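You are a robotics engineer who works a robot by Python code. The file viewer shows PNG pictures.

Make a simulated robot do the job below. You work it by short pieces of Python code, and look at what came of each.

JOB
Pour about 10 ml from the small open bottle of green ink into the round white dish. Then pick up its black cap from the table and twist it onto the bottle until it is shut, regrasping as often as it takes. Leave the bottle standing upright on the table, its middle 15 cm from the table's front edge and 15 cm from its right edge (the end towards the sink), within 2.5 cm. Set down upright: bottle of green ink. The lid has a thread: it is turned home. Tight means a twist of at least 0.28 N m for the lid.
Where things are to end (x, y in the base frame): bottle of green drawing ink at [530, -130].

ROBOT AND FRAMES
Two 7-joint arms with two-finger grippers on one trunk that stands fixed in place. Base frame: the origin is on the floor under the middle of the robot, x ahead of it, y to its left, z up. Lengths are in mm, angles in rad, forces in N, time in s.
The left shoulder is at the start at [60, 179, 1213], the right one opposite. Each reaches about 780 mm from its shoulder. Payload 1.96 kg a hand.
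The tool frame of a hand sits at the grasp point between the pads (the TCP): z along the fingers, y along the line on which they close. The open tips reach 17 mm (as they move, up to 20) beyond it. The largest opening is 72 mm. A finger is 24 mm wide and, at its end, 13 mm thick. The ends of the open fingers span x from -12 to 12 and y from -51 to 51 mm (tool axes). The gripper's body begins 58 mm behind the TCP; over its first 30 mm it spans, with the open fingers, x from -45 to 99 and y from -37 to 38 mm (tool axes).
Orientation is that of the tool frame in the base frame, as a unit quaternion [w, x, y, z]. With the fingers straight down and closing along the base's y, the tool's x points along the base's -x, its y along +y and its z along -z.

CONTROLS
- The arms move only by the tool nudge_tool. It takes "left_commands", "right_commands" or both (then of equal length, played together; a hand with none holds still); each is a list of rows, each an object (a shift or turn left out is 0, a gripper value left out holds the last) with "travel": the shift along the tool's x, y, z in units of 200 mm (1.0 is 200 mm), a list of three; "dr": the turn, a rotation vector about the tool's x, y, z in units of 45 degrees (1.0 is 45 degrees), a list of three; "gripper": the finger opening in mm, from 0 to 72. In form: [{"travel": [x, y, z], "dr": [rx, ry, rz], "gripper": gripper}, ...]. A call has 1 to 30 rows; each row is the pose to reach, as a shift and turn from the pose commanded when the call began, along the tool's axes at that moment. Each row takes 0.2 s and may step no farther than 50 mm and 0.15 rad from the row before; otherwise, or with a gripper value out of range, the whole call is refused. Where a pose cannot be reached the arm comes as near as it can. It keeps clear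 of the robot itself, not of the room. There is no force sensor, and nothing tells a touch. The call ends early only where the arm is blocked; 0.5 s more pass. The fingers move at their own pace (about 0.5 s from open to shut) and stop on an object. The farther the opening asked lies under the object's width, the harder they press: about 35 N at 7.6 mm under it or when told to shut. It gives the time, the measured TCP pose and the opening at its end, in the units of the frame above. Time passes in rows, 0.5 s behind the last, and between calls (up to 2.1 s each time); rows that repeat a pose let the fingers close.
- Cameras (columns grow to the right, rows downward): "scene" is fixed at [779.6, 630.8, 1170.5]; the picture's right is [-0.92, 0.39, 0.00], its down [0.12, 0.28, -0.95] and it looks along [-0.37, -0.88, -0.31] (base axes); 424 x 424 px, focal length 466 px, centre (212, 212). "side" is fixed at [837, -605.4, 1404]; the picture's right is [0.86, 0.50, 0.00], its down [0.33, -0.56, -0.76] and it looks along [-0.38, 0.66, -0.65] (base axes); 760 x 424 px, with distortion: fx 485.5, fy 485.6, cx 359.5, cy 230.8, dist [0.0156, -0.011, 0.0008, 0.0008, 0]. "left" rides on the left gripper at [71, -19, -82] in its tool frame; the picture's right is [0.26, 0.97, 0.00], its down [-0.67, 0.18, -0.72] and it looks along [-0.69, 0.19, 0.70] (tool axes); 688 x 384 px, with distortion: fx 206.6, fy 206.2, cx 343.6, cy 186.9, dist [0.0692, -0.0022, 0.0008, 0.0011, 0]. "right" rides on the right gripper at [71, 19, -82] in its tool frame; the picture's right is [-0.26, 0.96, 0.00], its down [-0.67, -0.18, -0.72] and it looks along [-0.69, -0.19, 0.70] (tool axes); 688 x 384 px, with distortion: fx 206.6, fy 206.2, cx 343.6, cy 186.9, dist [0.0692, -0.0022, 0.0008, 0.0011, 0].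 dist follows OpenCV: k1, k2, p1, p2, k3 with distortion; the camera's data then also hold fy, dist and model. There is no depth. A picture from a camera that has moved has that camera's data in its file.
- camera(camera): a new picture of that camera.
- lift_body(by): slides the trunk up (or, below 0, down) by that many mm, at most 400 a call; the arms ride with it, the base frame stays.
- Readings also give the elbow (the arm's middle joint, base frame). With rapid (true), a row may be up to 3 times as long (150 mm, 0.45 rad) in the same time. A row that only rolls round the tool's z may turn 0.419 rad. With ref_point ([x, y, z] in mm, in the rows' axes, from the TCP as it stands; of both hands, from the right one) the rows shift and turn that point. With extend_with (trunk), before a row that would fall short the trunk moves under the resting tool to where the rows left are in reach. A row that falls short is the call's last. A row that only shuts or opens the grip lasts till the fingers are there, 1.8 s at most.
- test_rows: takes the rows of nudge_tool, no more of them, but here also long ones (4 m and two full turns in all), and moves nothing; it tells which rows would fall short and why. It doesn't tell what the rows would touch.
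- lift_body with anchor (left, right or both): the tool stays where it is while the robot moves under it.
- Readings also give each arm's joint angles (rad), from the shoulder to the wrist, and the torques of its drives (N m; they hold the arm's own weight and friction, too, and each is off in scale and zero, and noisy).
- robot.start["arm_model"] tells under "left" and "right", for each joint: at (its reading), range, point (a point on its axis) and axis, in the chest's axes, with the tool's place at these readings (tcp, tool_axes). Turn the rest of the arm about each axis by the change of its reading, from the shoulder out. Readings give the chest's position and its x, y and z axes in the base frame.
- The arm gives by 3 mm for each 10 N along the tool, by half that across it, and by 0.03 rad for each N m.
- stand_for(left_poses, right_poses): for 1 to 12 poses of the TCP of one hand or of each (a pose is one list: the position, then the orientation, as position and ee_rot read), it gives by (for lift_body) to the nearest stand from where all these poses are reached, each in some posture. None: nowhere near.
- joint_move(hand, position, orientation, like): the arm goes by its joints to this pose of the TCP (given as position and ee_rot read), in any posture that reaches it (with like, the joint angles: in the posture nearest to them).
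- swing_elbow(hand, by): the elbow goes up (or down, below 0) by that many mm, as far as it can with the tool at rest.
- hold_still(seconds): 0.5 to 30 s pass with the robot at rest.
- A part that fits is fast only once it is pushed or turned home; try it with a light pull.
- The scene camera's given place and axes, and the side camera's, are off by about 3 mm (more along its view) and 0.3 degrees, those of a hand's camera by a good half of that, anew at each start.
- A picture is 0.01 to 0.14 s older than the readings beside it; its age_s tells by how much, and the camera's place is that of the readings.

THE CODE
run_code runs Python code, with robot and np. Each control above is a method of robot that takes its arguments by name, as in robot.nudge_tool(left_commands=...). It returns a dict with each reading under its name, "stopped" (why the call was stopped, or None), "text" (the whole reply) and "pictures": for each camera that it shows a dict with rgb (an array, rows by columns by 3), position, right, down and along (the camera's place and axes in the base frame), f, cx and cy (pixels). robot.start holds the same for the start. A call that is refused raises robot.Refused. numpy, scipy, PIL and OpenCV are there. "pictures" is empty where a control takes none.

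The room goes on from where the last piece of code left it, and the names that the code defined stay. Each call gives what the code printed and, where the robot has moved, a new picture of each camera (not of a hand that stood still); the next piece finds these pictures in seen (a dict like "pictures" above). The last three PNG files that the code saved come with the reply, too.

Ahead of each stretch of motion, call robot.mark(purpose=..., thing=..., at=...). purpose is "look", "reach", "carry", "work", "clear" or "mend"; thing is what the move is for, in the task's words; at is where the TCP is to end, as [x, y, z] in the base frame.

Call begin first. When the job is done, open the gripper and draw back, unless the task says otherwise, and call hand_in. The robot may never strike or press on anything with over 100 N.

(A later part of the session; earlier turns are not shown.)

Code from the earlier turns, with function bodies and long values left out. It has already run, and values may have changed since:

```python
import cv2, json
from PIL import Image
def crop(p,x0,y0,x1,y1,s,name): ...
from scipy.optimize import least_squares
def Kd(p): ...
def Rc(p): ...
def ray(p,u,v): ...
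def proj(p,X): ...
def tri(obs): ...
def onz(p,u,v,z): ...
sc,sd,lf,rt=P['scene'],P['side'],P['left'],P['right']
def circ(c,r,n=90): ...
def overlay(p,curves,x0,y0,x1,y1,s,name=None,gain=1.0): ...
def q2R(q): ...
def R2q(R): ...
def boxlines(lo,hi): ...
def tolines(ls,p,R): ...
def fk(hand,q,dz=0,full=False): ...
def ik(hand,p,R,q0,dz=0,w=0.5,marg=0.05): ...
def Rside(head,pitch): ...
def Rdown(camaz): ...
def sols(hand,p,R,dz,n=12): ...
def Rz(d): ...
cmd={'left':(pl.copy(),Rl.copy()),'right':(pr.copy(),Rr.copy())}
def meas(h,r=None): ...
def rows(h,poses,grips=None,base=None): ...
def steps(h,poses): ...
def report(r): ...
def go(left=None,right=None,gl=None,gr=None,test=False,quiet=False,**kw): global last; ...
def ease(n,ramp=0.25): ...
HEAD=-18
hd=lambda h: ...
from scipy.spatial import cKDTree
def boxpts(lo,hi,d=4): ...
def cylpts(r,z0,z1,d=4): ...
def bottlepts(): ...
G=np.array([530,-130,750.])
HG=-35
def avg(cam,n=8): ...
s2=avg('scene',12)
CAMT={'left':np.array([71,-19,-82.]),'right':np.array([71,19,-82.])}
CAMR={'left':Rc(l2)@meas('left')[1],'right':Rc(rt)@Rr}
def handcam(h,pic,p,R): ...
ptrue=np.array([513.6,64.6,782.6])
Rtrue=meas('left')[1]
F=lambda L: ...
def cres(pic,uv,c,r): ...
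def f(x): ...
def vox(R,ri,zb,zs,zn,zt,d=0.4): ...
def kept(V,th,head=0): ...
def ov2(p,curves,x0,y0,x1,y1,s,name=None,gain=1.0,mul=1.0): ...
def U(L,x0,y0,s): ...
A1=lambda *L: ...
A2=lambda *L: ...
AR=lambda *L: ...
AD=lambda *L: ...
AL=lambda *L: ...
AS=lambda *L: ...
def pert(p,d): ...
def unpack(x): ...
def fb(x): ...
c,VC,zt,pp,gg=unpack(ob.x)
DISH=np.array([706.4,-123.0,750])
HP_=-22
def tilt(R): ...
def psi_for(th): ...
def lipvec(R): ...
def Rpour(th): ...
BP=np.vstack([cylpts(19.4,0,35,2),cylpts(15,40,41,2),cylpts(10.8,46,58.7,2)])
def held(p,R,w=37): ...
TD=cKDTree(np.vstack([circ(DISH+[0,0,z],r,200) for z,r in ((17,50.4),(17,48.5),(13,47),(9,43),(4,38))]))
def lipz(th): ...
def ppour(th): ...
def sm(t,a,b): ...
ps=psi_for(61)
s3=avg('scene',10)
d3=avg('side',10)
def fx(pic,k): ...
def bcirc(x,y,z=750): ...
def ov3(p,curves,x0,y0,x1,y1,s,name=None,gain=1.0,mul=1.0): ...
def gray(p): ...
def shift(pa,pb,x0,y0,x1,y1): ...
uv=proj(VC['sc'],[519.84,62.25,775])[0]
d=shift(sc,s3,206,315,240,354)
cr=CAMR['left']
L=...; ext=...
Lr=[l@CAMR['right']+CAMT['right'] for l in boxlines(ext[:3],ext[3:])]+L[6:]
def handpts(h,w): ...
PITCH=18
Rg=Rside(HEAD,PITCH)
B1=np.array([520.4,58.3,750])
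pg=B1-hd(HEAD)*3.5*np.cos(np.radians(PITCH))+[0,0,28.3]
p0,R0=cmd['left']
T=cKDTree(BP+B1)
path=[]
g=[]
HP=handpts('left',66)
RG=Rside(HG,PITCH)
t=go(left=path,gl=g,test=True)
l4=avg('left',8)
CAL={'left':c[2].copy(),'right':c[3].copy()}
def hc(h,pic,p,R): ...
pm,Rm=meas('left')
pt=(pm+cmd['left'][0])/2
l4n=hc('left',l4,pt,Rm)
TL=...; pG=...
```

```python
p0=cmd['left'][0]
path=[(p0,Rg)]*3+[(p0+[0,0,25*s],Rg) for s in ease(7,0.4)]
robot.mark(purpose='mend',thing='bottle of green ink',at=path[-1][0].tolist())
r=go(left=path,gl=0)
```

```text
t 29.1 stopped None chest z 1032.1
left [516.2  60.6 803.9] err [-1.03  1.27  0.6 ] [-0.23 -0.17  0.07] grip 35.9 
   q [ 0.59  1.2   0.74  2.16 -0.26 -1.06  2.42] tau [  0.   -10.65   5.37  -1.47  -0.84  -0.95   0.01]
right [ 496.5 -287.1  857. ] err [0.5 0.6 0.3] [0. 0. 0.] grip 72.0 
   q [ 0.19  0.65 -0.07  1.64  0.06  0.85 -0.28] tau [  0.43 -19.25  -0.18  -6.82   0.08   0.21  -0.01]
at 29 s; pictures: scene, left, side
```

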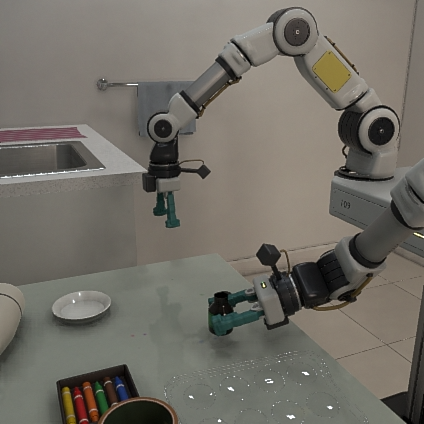

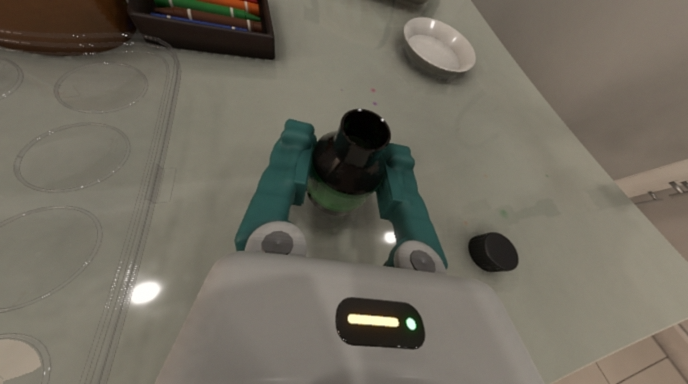

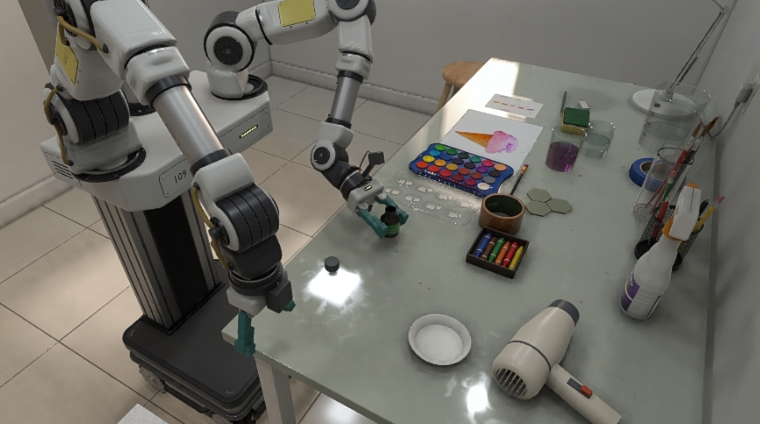

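```python
l5=avg('left',8);s5=avg('scene',8)
cmd['left']=(cmd['left'][0]+[-0.7,0.7,0.3],cmd['left'][1])
pt,Rt=cmd['left']
l5n=hc('left',l5,pt,Rt)
bt=Rg.T@(hd(HEAD)*4.6+[0,0,-28.5]);ut=Rg.T@np.array([0,0,1.])
def bcirc_t(p,R,bt_=None,ut_=None):
    bt_=bt if bt_ is None else bt_;ut_=ut if ut_ is None else ut_
    e1=np.cross([0,1,0],ut_);e1/=np.linalg.norm(e1);M=np.c_[e1,np.cross(ut_,e1),ut_]
    return [(c_@M.T+bt_)@R.T+p for c_ in bcirc(0,0,0)]
ov3(l5n,bcirc_t(pt,Rt),275,100,425,225,7,'a.png',1.8)
ov3(fx(s5,'sc'),bcirc_t(pt,Rt),195,275,265,355,10,'b.png',1.6)
Bc=np.array([521.0,59.3])
for uv in U([(480,237),(520,242),(560,255),(620,295),(640,320)],275,100,7):
    o_,r_=ray(l4n,*uv);a=r_[:2]@r_[:2];b=2*r_[:2]@(o_[:2]-Bc);c_=((o_[:2]-Bc)**2).sum()-18.2**2
    print(o_+r_*(-b+np.sqrt(b*b-4*a*c_))/2/a)
```

```text
[538.93  56.18 782.07]
[538.09  53.05 782.36]
[536.63  49.98 782.43]
[532.91  45.53 781.86]
[530.92  44.04 781.1 ]
at 29 s; pictures: a.png, b.png
```

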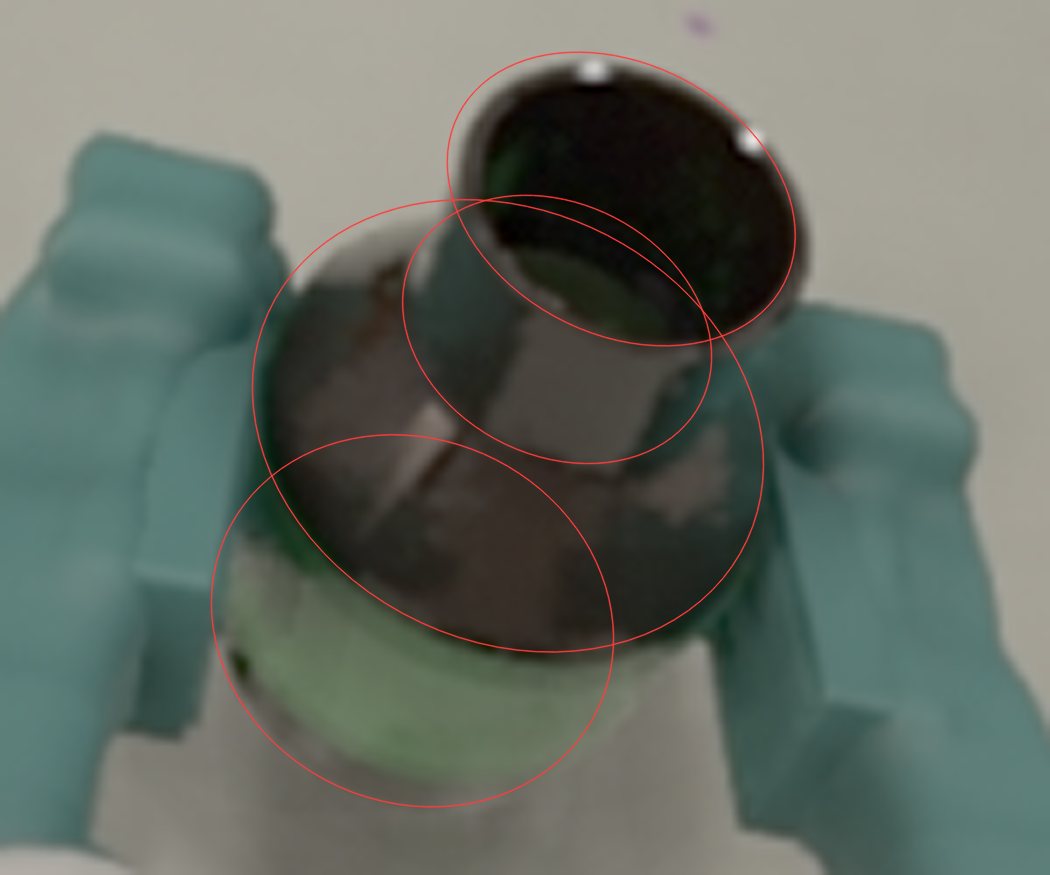

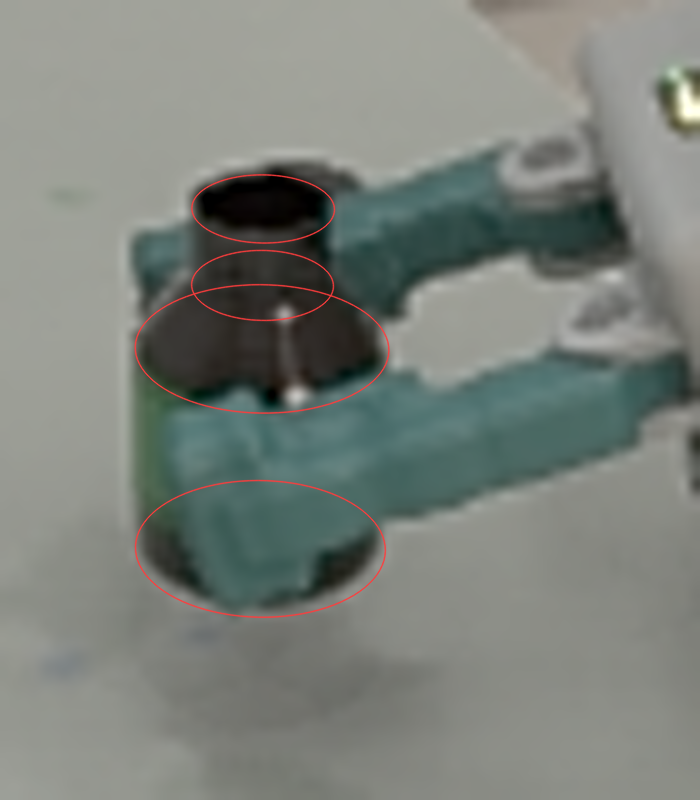

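```python
def psi_for(th):
    a=np.radians(PITCH);return np.degrees(np.arccos((np.cos(np.radians(th))-np.sin(a)**2)/np.cos(a)**2))
def Rpour(th): return Rside(HP_,PITCH)@Rz(psi_for(th))
u=Rpour(72)@ut;pd=np.r_[u[:2],0]/np.linalg.norm(u[:2]);LIP=DISH-pd*6
for th in (55,60,65,70,75,80): 
    a=ppour(th);print(th,a[0],round(tilt(a[1]),1),round(TD.query(held(*a))[0].min(),1))
p0=cmd['left'][0];pe,Re=ppour(60);ps=psi_for(60)
path=[]
for i in range(1,31):
    xy=p0[:2]+(pe[:2]-p0[:2])*sm(i,0,21)
    z=p0[2]+(828-p0[2])*sm(i,0,9)+(pe[2]-828)*sm(i,19,30)
    path.append((np.r_[xy,z],Rside(HEAD+(HP_-HEAD)*sm(i,0,21),PITCH)@Rz(ps*sm(i,14,30))))
print(steps('left',path),[ (round(TD.query(held(*a))[0].min()),round(tilt(a[1]))) for a in path[10::2]])
t=go(left=path,gl=0,test=True)
if 'every row' in t['text']:
    robot.mark(purpose='carry',thing='bottle of green ink',at=pe.tolist())
    r=go(left=path,gl=0)
```

```text
55 [722.4  -89.3  807.75] 55.0 7.9
60 [723.3  -89.   806.57] 60.0 8.0
65 [724.1  -88.96 804.43] 65.0 7.6
70 [724.81 -89.17 803.83] 70.0 4.8
75 [725.4  -89.63 804.74] 75.0 2.6
80 [725.87 -90.33 807.63] 80.0 3.0
(np.float64(18.19165070135364), 0.10325459233333567) [(65, 0), (40, 0), (32, 1), (32, 6), (32, 14), (28, 25), (22, 36), (15, 46), (11, 55), (8, 59)]
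every row is in reach
t 35.3 stopped None chest z 1026.4
left [723.  -88.8 807.1] err [-0.3   0.2   0.53] [-0.15  0.15 -0.1 ] grip 35.9 
   q [-0.25  1.41  0.28  0.88  0.01 -0.38  1.74] tau [  0.01 -18.26   1.7   -6.4   -0.22  -1.19  -0.03]
right [ 495.7 -287.5  856.5] err [-0.3  0.2 -0.2] [0. 0. 0.] grip 72.0 
   q [ 0.19  0.64 -0.07  1.65  0.06  0.86 -0.28] tau [  0.38 -19.43  -0.39  -6.73   0.08   0.19  -0.02]
at 36 s; pictures: scene, left, side
```

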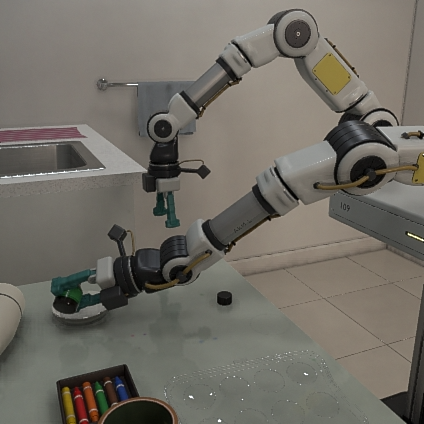

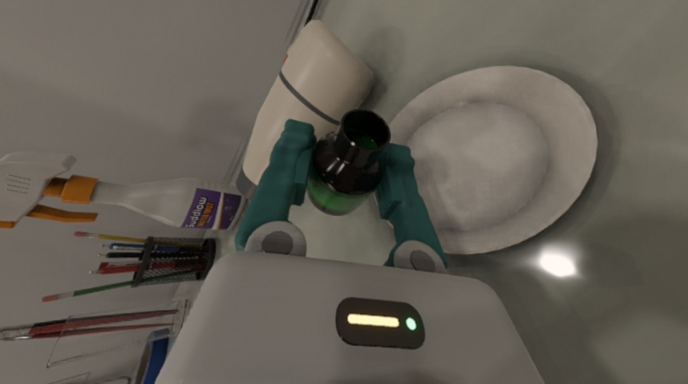

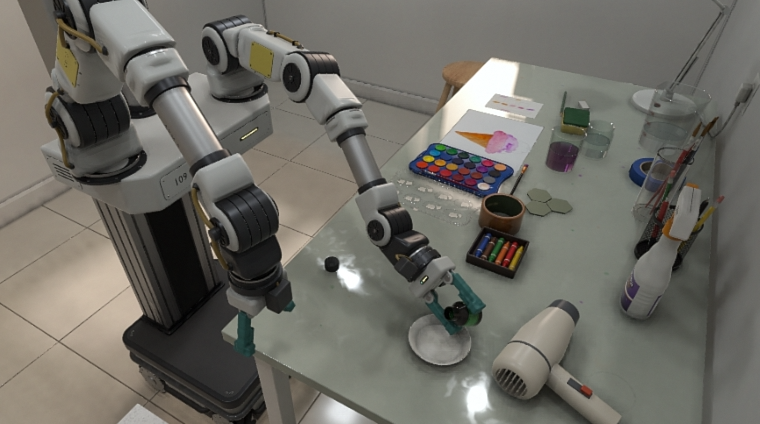

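```python
l6=avg('left',10);s6=avg('scene',10);d6=avg('side',10);r6=avg('right',10)
pt,Rt=cmd['left']
l6n=hc('left',l6,pt,Rt)
lip=pt+lipvec(Rt);print(lip)
DC=[circ(DISH+[0,0,16.9],50.4),circ(DISH+[0,0,3.8],37.6),np.array([lip,[lip[0],lip[1],754]])]
ov3(l6n,DC,320,50,620,270,4,'a.png',1.5)
ov3(l6n,[],325,100,405,170,12,'b.png',1.5,3)
ov3(fx(d6,'sd'),DC+bcirc_t(pt,Rt)[3:],395,270,495,375,8,'c.png',1.5)
for th in (70,75,80):
    a=ppour(th);W=held(*a);d_=TD.query(W)[0];print(th,a[1].T@(W[d_.argmin()]-a[0]))
```

```text
[ 709.9  -118.12  812.  ]
70 [-12.   28.5  19. ]
75 [-12.   30.5  19. ]
80 [-12.   32.5  19. ]
at 36 s; pictures: a.png, b.png, c.png
```

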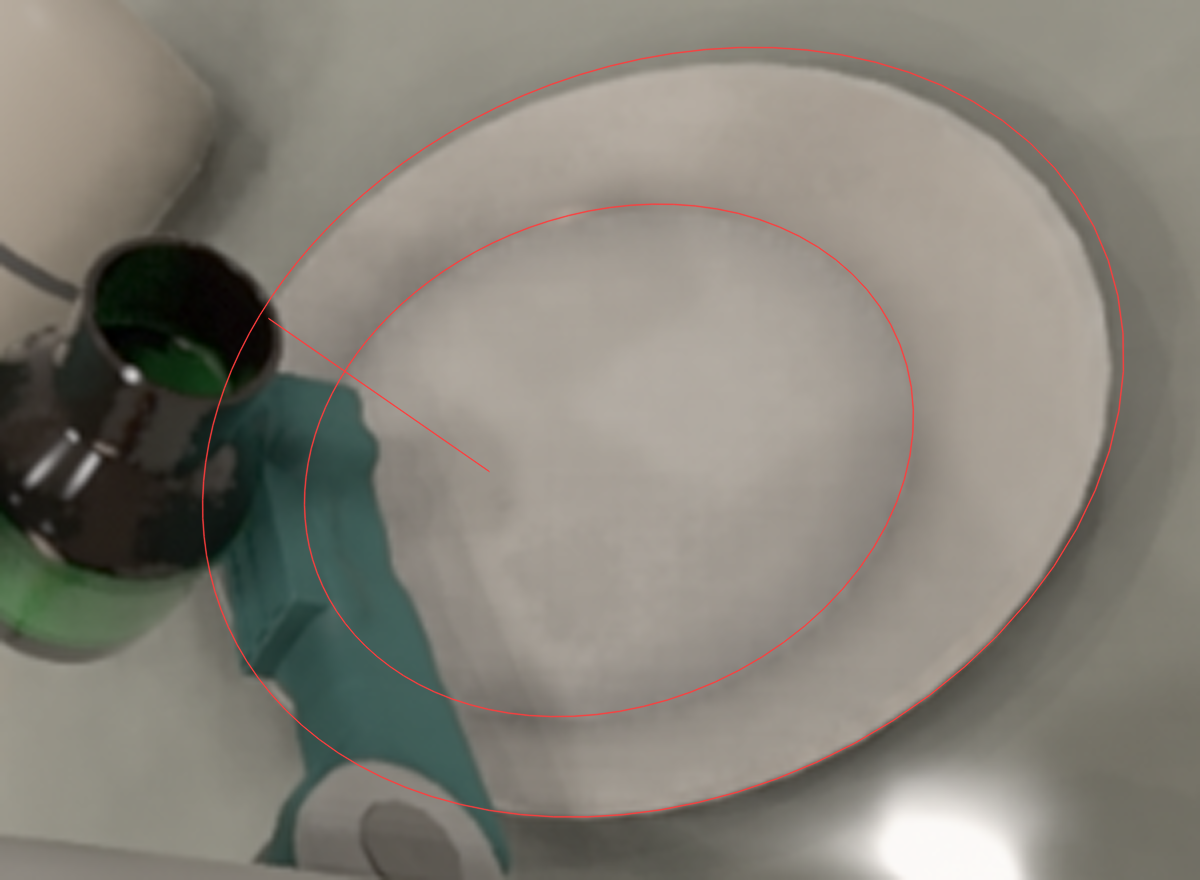

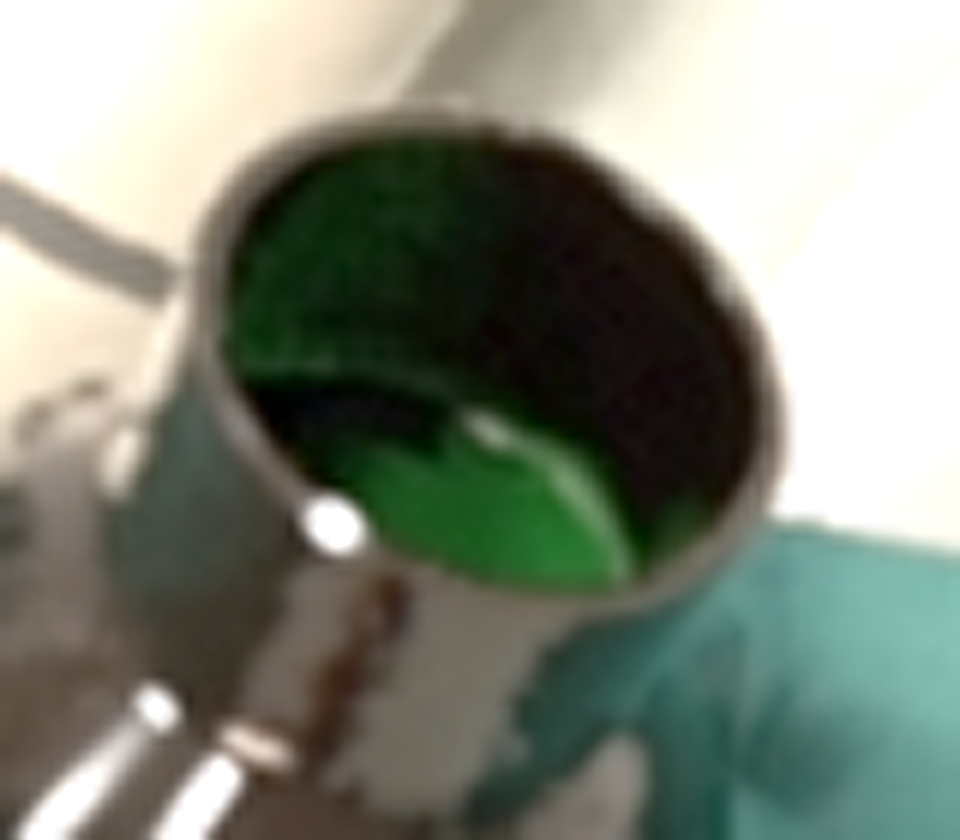

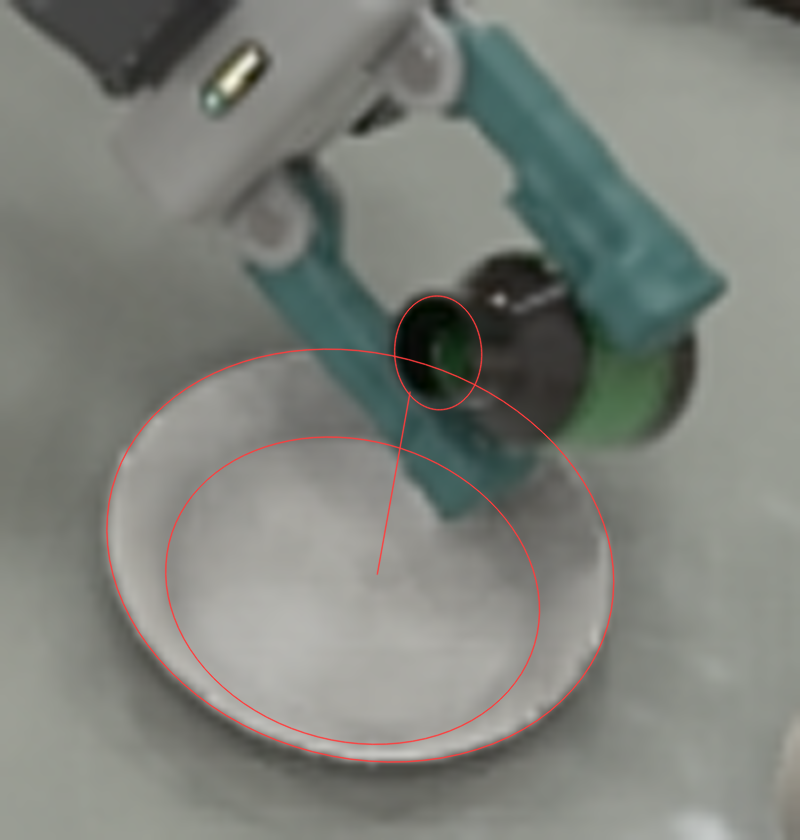

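```python
def bframe(p,R):
    e1=np.cross([0,1,0],ut);e1/=np.linalg.norm(e1);return p+R@bt,R@np.c_[e1,np.cross(ut,e1),ut]
mo6=U([(430,103),(250,165),(197,290),(260,470),(420,590),(600,622),(740,550),(788,430),(720,250),(580,140)],325,100,12)
mi6=U([(430,135),(280,180),(228,300),(290,470),(440,570),(590,592),(720,525),(757,420),(690,265),(570,160)],325,100,12)
def fitmouth(pic,p,R,uvs,z=58.7):
    o0,M=bframe(p,R);X=[]
    for uv in uvs:
        o_,r_=ray(pic,*uv);o_=M.T@(o_-o0);r_=M.T@r_;X.append((o_+r_*(z-o_[2])/r_[2])[:2])
    X=np.array(X);s=least_squares(lambda x:np.linalg.norm(X-x[:2],axis=1)-x[2],[0,0,10]);return s.x,np.abs(s.fun).max()
print(fitmouth(l6n,pt,Rt,mo6),fitmouth(l6n,pt,Rt,mi6))
cm,_=fitmouth(l6n,pt,Rt,mi6)
def wallpts(pic,p,R,uvs,cm):
    o0,M=bframe(p,R);o0=o0+M@np.r_[cm[:2],0];u=M[:,2];dn=np.array([0,0,-1.])+u*u[2];dn/=np.linalg.norm(dn);lip=o0+u*58.7+dn*cm[2]
    for uv in uvs:
        o_,r_=ray(pic,*uv);ol=M.T@(o_-o0);rl=M.T@r_
        a=rl[:2]@rl[:2];b=2*rl[:2]@ol[:2];c_=ol[:2]@ol[:2]-cm[2]**2;t=(-b+np.sqrt(b*b-4*a*c_))/2/a
        print('local',ol+rl*t,'over lip',round((o_+r_*t-lip)[2],2))
print('neck foot');wallpts(l6n,pt,Rt,U([(260,375),(340,372),(420,388)],325,100,12),cm)
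print('ink edge');wallpts(l6n,pt,Rt,U([(480,410),(560,440),(615,500),(638,565)],325,100,12),cm)
for gm in [(18.2,9.7,1.5,35,45.7,58.7),(18.2,9.7,3.5,35,45.7,58.7),(17.8,9.5,3,35,45.7,58.7)]:
    V=vox(*gm);print(gm,[round(kept(V,60,h),1) for h in (-3,-4,-5,-6)],np.array([kept(V,t) for t in range(62,84,2)]))
```

```text
(array([ 0.62,  1.04, 10.93]), np.float64(0.2377297997783625)) (array([0.79, 0.94, 9.74]), np.float64(0.39175252549318706))
neck foot
local [-7.87 -5.75 46.4 ] over lip 5.9
local [-9.45 -2.38 45.91] over lip 2.54
local [-9.69  1.03 45.84] over lip -0.44
ink edge
local [-9.07  3.55 46.08] over lip -2.37
local [-7.24  6.52 47.46] over lip -3.91
local [-4.39  8.7  47.99] over lip -5.03
local [-1.34  9.65 48.12] over lip -5.28
(18.2, 9.7, 1.5, 35, 45.7, 58.7) [np.float64(31.2), np.float64(29.8), np.float64(28.3), np.float64(26.8)] [33.85 32.16 30.26 28.26 26.2  24.13 22.06 20.   17.98 15.99 14.05]
(18.2, 9.7, 3.5, 35, 45.7, 58.7) [np.float64(29.1), np.float64(27.7), np.float64(26.2), np.float64(24.7)] [31.77 30.09 28.26 26.36 24.43 22.49 20.56 18.65 16.77 14.93 13.14]
(17.8, 9.5, 3, 35, 45.7, 58.7) [np.float64(28.7), np.float64(27.3), np.float64(25.9), np.float64(24.5)] [31.26 29.69 27.92 26.06 24.15 22.24 20.32 18.42 16.55 14.71 12.91]
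at 36 s; pictures: none, as the robot has not moved
```

```python
def lipz(th): return np.interp(th,[45,55,60,65,70,75,80],[821,816,812,809,807.5,806.5,806])
for th in (65,70,75,80,83): 
    a=ppour(th);print(th,a[0],round(TD.query(held(*a))[0].min(),1))
ths=[61.5,64,66,67.5,68.5,69.5,70.5,71.5,72.5,73.5,74.5,75.3,75.8,76]+[76]*6
path=[ppour(t) for t in ths]
robot.mark(purpose='work',thing='pour green ink into the white dish',at=path[-1][0].tolist())
r=go(left=path,gl=0)
ov3(r['pictures']['left'],[],320,50,620,270,4,'a.png',1.5);
```

```text
65 [724.1  -88.96 806.43] 8.6
70 [724.81 -89.17 807.83] 6.3
75 [725.4  -89.63 809.74] 5.2
80 [725.87 -90.33 812.13] 7.5
83 [726.09 -90.87 813.86] 9.8
t 39.8 stopped None chest z 1026.4
left [725.4 -90.6 810.5] err [-0.1  -0.85  0.28] [-0.13  0.17  0.11] grip 35.9 
   q [-0.32  1.4   0.14  0.86  0.02 -0.37  1.57] tau [ -0.19 -17.89   0.94  -6.93  -0.07  -1.22   0.  ]
right [ 495.6 -287.5  856.5] err [-0.4  0.2 -0.2] [0. 0. 0.] grip 72.0 
   q [ 0.19  0.64 -0.07  1.65  0.06  0.86 -0.28] tau [  0.21 -19.1   -0.31  -6.74   0.07   0.21  -0.02]
Traceback (most recent call last):
  File "code30", line 9, in <module>
    ov3(r['pictures']['left'],[],320,50,620,270,4,'a.png',1.5);
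        ~~~~~~~~~~~~~^^^^^^^^
KeyError: 'left'
at 40 s; pictures: scene, left, side
```

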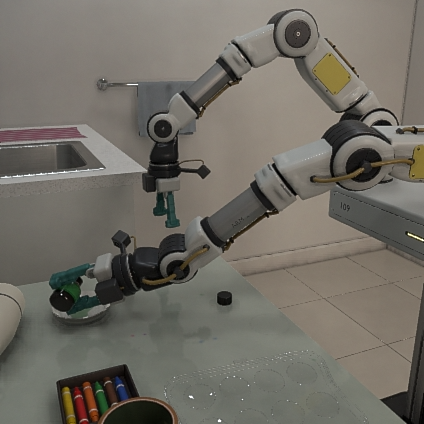

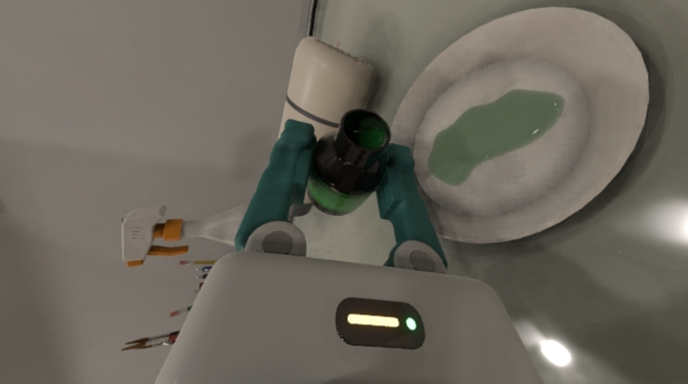

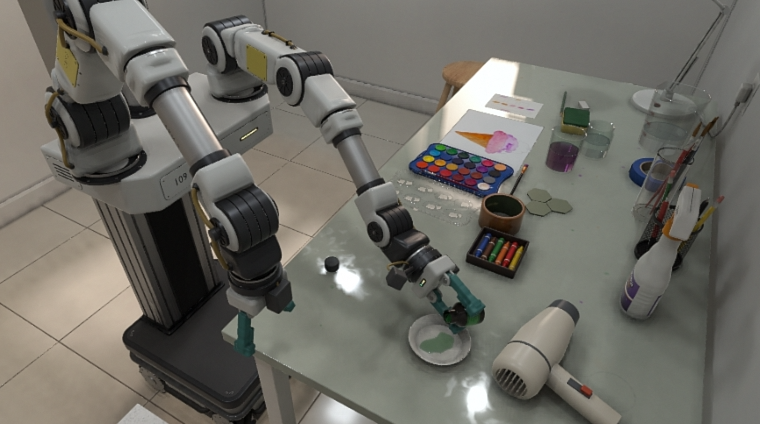

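```python
l7=avg('left',10);d7=avg('side',10)
print(robot.camera(camera='left').get('time'))
pt,Rt=cmd['left'];pm,Rm=meas('left');print(tilt(Rm))
l7n=hc('left',l7,pt,Rt)
ov3(l7n,[],380,0,660,250,4,'a.png',1.3)
ov3(l7n,[],325,100,405,170,12,'b.png',1.5,3)
ov3(fx(d7,'sd'),[],395,280,495,375,8,'c.png',1.5)
def puddle(pic,z=755):
    im=pic['rgb'];m=((im[...,1]/(im[...,0]+1))>1.08)&(im[...,1]>70)&(im[...,1]>im[...,2]*1.15)
    m[:,:425]=0
    n,lab,st,_=cv2.connectedComponentsWithStats(m.astype(np.uint8));k=1+st[1:,4].argmax()
    cn=max(cv2.findContours((lab==k).astype(np.uint8),cv2.RETR_EXTERNAL,cv2.CHAIN_APPROX_NONE)[0],key=len)[:,0]
    X=np.array([onz(pic,u,v,z)[:2] for u,v in cn],np.float32);return cv2.contourArea(X-X.mean(0)),X
print(puddle(l7n)[0],np.pi*37.6**2)
```

```text
None
75.79631319765988
1288.8896478784736 4441.458029939106
at 40 s; pictures: a.png, b.png, c.png
```

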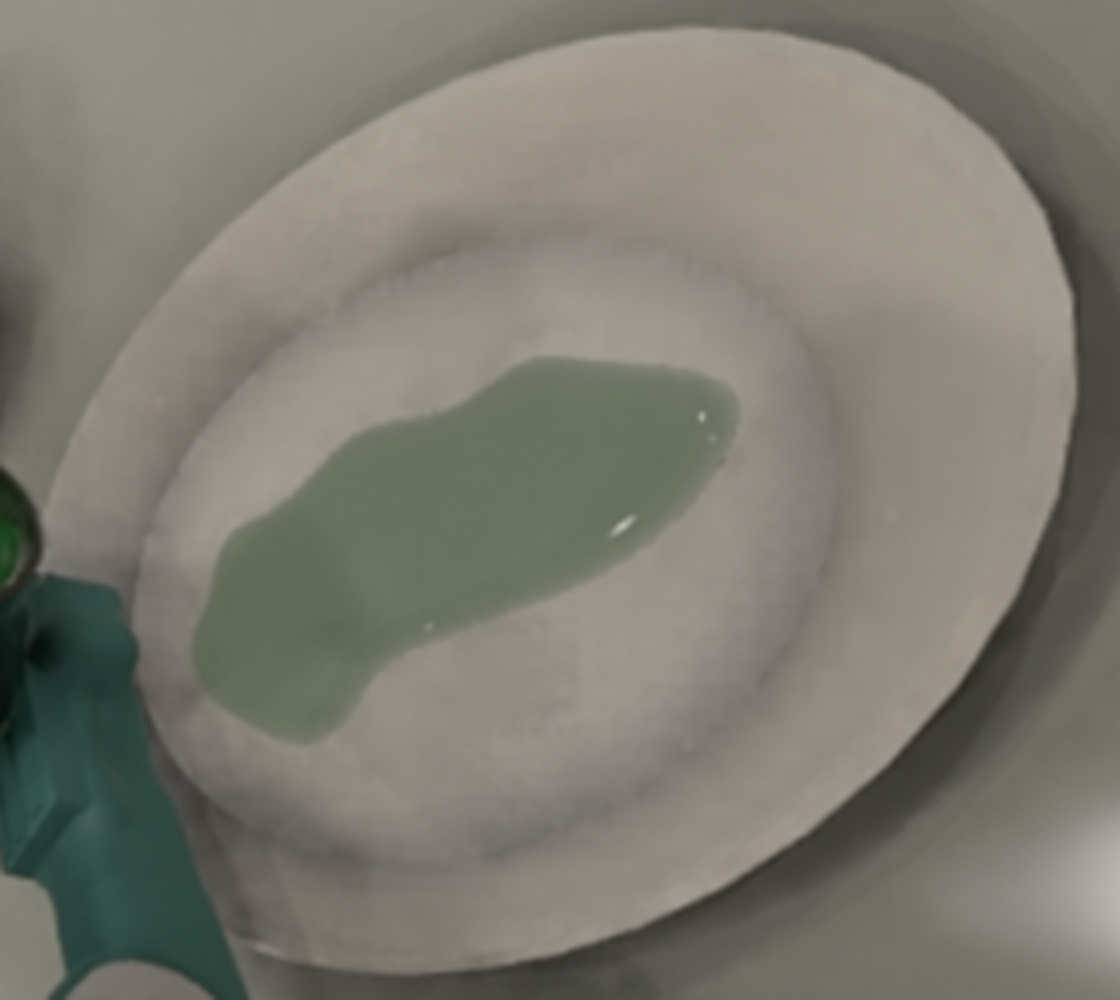

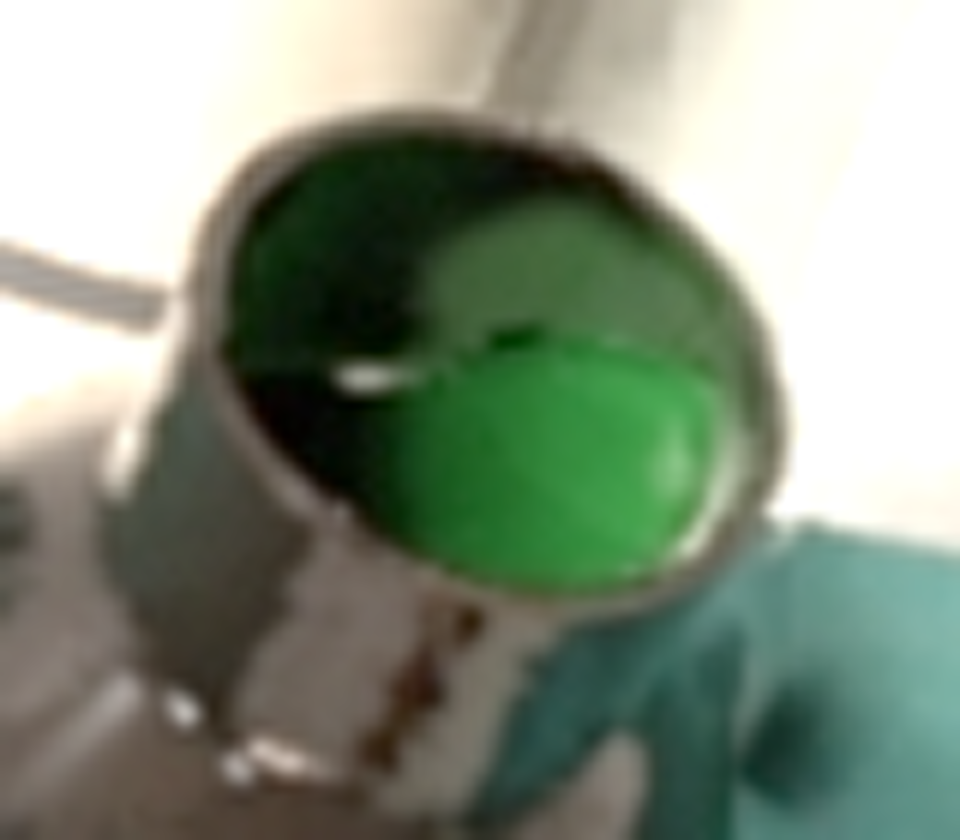

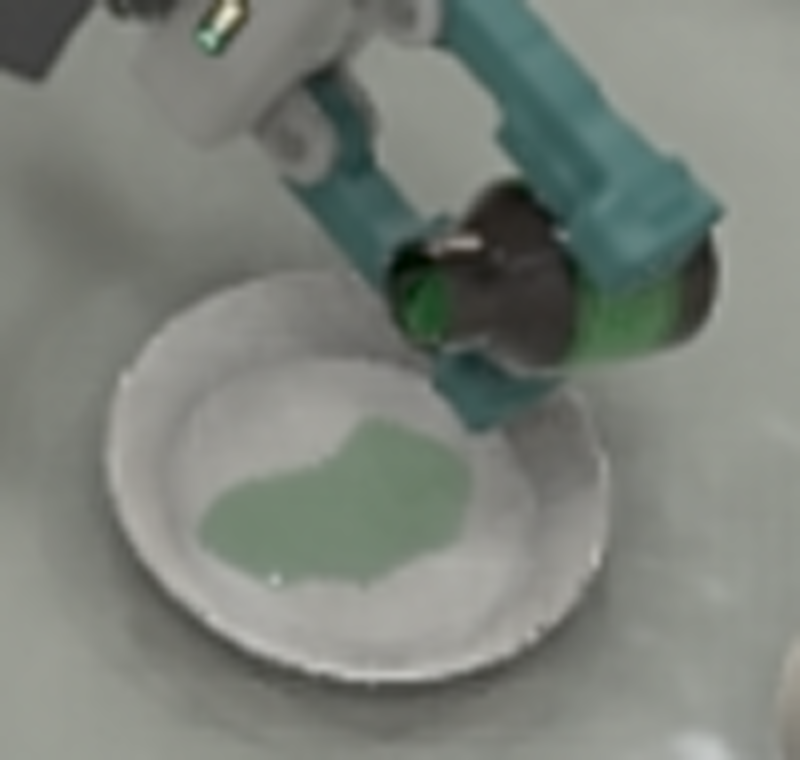

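```python
wallpts(l7n,pt,Rt,U([(395,440),(410,400),(440,375),(500,350),(570,338),(650,345),(705,385),(722,440),(700,510),(650,570)],325,100,12),cm)
def inkcurve(p,R,head,cm=cm):
    o0,M=bframe(p,R);o0=o0+M@np.r_[cm[:2],0];u=M[:,2];dn=np.array([0,0,-1.])+u*u[2];dn/=np.linalg.norm(dn);lip=o0+u*58.7+dn*cm[2];e=np.cross(u,dn)
    out=[]
    for a in np.radians(np.linspace(-110,110,111)):
        ss=np.linspace(58.7,20,800);rr=np.interp(ss,[35,45.9],[18.2,cm[2]]);W=o0+np.outer(ss,u)+np.outer(rr,np.cos(a)*dn+np.sin(a)*e)
        k=np.argmax(W[:,2]<=lip[2]+head)
        if W[k,2]<=lip[2]+head: out.append(W[k])
    return np.array(out)
ov3(l7n,[inkcurve(pt,Rt,h) for h in (-1,0,1,2,3)],325,100,405,170,12,'a.png',1.5,3)
ov3(l6n,[inkcurve(*ppour(60)[:1],Rpour(60),h)*0+inkcurve(np.array([723.3,-89.,806.57]),Rpour(60),h) for h in (-7,-6,-5,-4)],325,100,405,170,12,'b.png',1.5,3)
V=vox(18.2,9.7,2,35,45.9,58.7)
print([round(kept(V,60,h),1) for h in (-7,-6,-5,-4)],[round(kept(V,76,h),1) for h in (-1,0,1,2,3)])
```

```text
local [-9.69  1.03 42.52] over lip 2.18
local [-9.7   0.87 45.01] over lip 2.93
local [-9.62  1.53 46.89] over lip 2.79
local [-9.21  3.18 49.44] over lip 1.96
local [-8.26  5.17 51.9 ] over lip 0.92
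local [-6.33  7.4  54.45] over lip -0.08
local [-3.72  9.01 55.8 ] over lip -0.62
local [-1.3   9.66 55.83] over lip -0.62
local [ 0.25  9.74 53.73] over lip -0.83
local [-0.39  9.73 49.11] over lip -2.1
[np.float64(24.8), np.float64(26.3), np.float64(27.8), np.float64(29.3)] [np.float64(18.1), np.float64(19.7), np.float64(21.4), np.float64(23.1), np.float64(24.8)]
at 40 s; pictures: a.png, b.png
```

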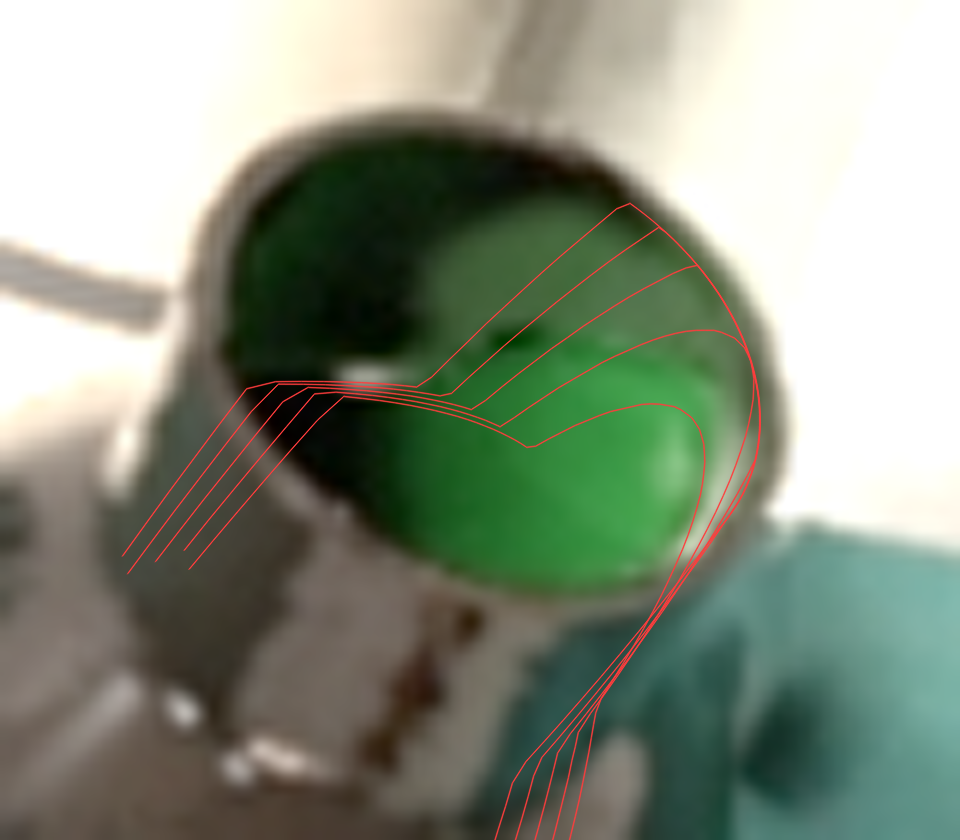

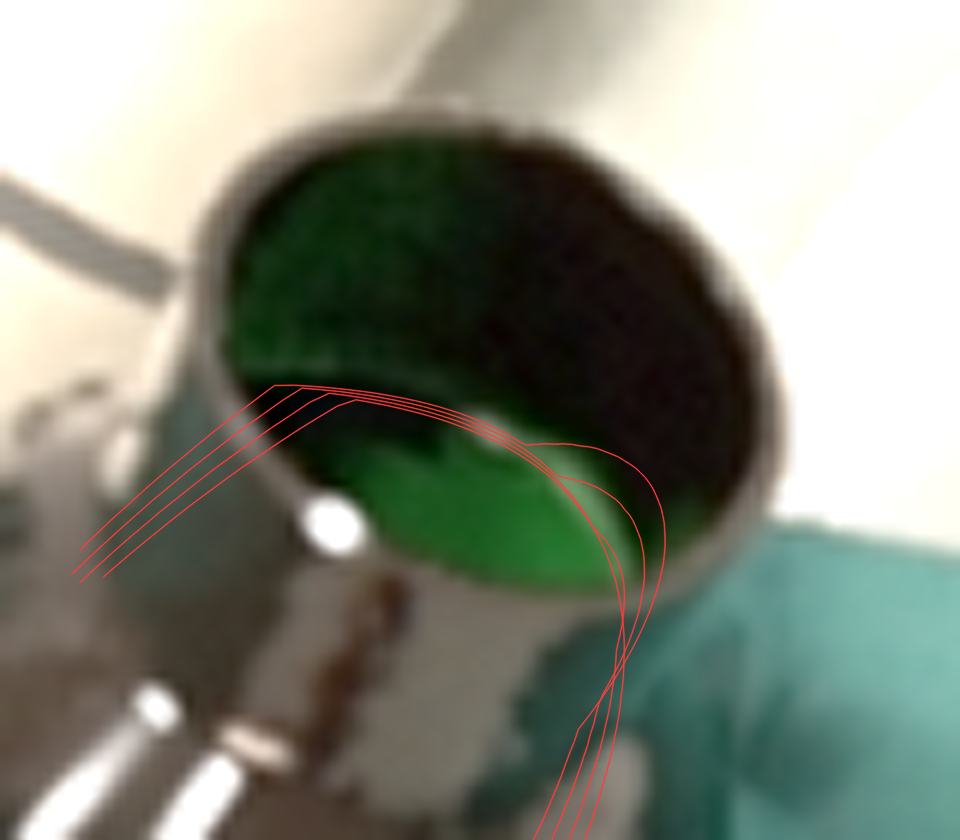

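```python
ths=[76.7,77.7,78.7,79.3,79.5]+[79.5]*8
path=[ppour(t) for t in ths]
robot.mark(purpose='work',thing='pour green ink into the white dish',at=path[-1][0].tolist())
r=go(left=path,gl=0)
l8a=robot.camera(camera='left')['pictures']['left']
pt,Rt=cmd['left'];print(tilt(meas('left')[1]),puddle(hc('left',l8a,pt,Rt))[0])
ov3(l8a,[],320,0,680,250,3,'a.png',1.3);
```

```text
t 42.5 stopped None chest z 1026.4
left [726.  -92.4 811.2] err [ 0.17 -2.15 -0.7 ] [-0.13 -0.02  0.12] grip 35.9 
   q [-0.34  1.4   0.11  0.85  0.02 -0.37  1.53] tau [ -0.13 -17.97   0.71  -6.96  -0.08  -1.18  -0.01]
right [ 495.6 -287.5  856.5] err [-0.4  0.2 -0.2] [0. 0. 0.] grip 72.0 
   q [ 0.19  0.64 -0.07  1.65  0.06  0.86 -0.28] tau [  0.39 -19.02  -0.46  -6.89   0.06   0.2   -0.04]
code31:10: RuntimeWarning: divide by zero encountered in divide
  im=pic['rgb'];m=((im[...,1]/(im[...,0]+1))>1.08)&(im[...,1]>70)&(im[...,1]>im[...,2]*1.15)
79.40787764955883 2444.766739828512
at 43 s; pictures: scene, left, side, a.png
```

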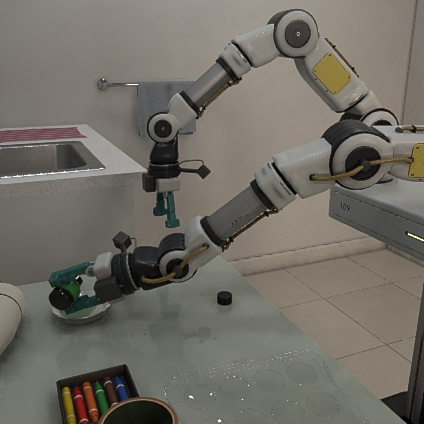

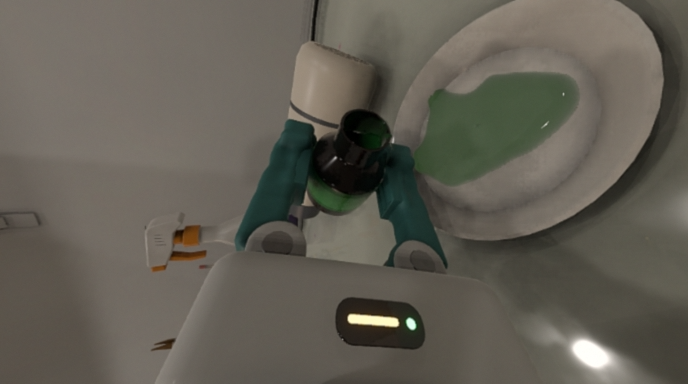

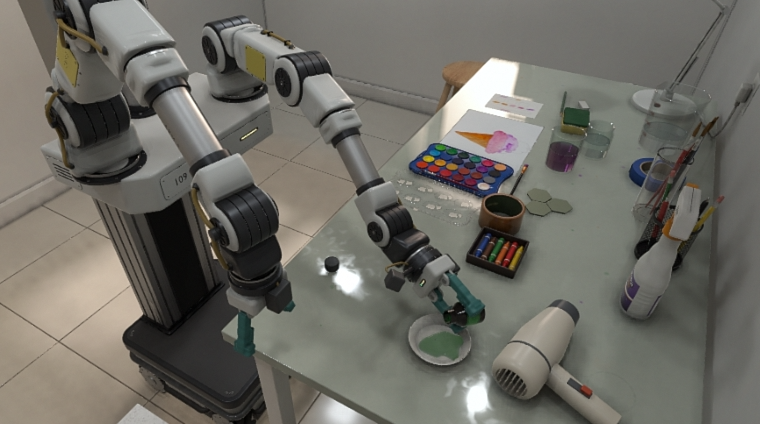

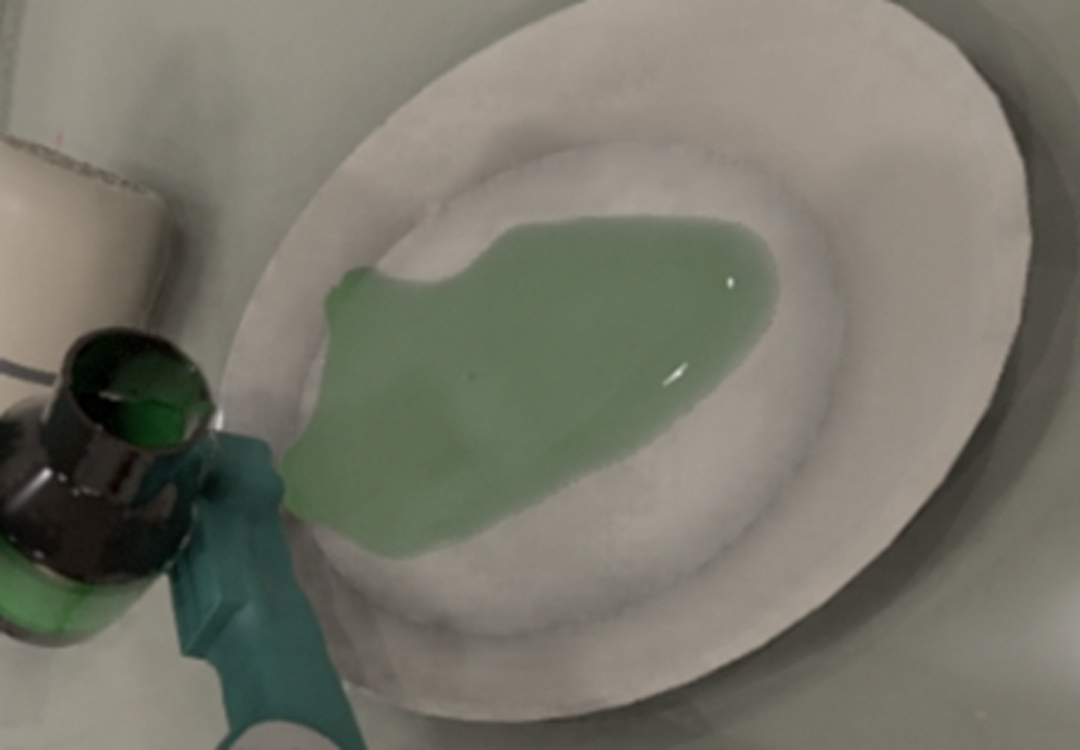

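```python
l8=avg('left',10);d8=avg('side',10)
l8n=hc('left',l8,pt,Rt)
def topdown(pic,z=755,s=5,half=60):
    g=(np.arange(2*half*s)+.5)/s-half;X,Y=np.meshgrid(g,-g)
    W=np.c_[X.ravel()+DISH[0],Y.ravel()+DISH[1],np.full(X.size,z)];uv=proj(pic,W).astype(np.float32).reshape(*X.shape,2)
    return cv2.remap(pic['rgb'].astype(np.float32),uv[...,0],uv[...,1],cv2.INTER_CUBIC)
ims=[topdown(p) for p in (l7n,l8n,fx(d7,'sd'),fx(d8,'sd'))]
for im in ims:
    gr=im[...,1]/(im[...,0]+1);yy,xx=np.mgrid[:600,:600];ins=np.hypot(xx-300,yy-300)<43*5
    core=(gr>1.12)&ins&(im[...,1]>im[...,2]*1.1)&(im[...,0]>50);bg=(gr<1.0)&ins
    thr=(np.median(gr[core])+np.median(gr[bg]))/2
    print(((gr>thr)&ins&(im[...,1]>im[...,2]*1.05)&(im[...,0]>50)).sum()/25,np.median(im[core],0),np.median(im[bg],0))
Image.fromarray(np.clip(np.vstack([np.hstack(ims[:2]),np.hstack(ims[2:])])*1.3,0,255).astype(np.uint8)).save('a.png')
ov3(l8n,[inkcurve(pt,Rt,h) for h in (0,1,2,3)],325,100,405,170,12,'b.png',1.5,3)
ov3(l8n,[],325,100,405,170,12,'c.png',1.5,3)
print([round(kept(V,76,h)-kept(V,79.5,h),2) for h in (0,1,2,3)])
```

```text
1439.64 [78.52 90.12 69.41] [119.18 111.58 101.71]
2697.12 [71.64 85.88 62.72] [113.85 106.8   97.49]
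1376.64 [78.01 95.93 76.24] [119.26 118.34 112.64]
2606.52 [71.84 92.52 69.62] [114.62 113.63 108.04]
[np.float64(3.46), np.float64(3.51), np.float64(3.53), np.float64(3.55)]
at 43 s; pictures: a.png, b.png, c.png
```

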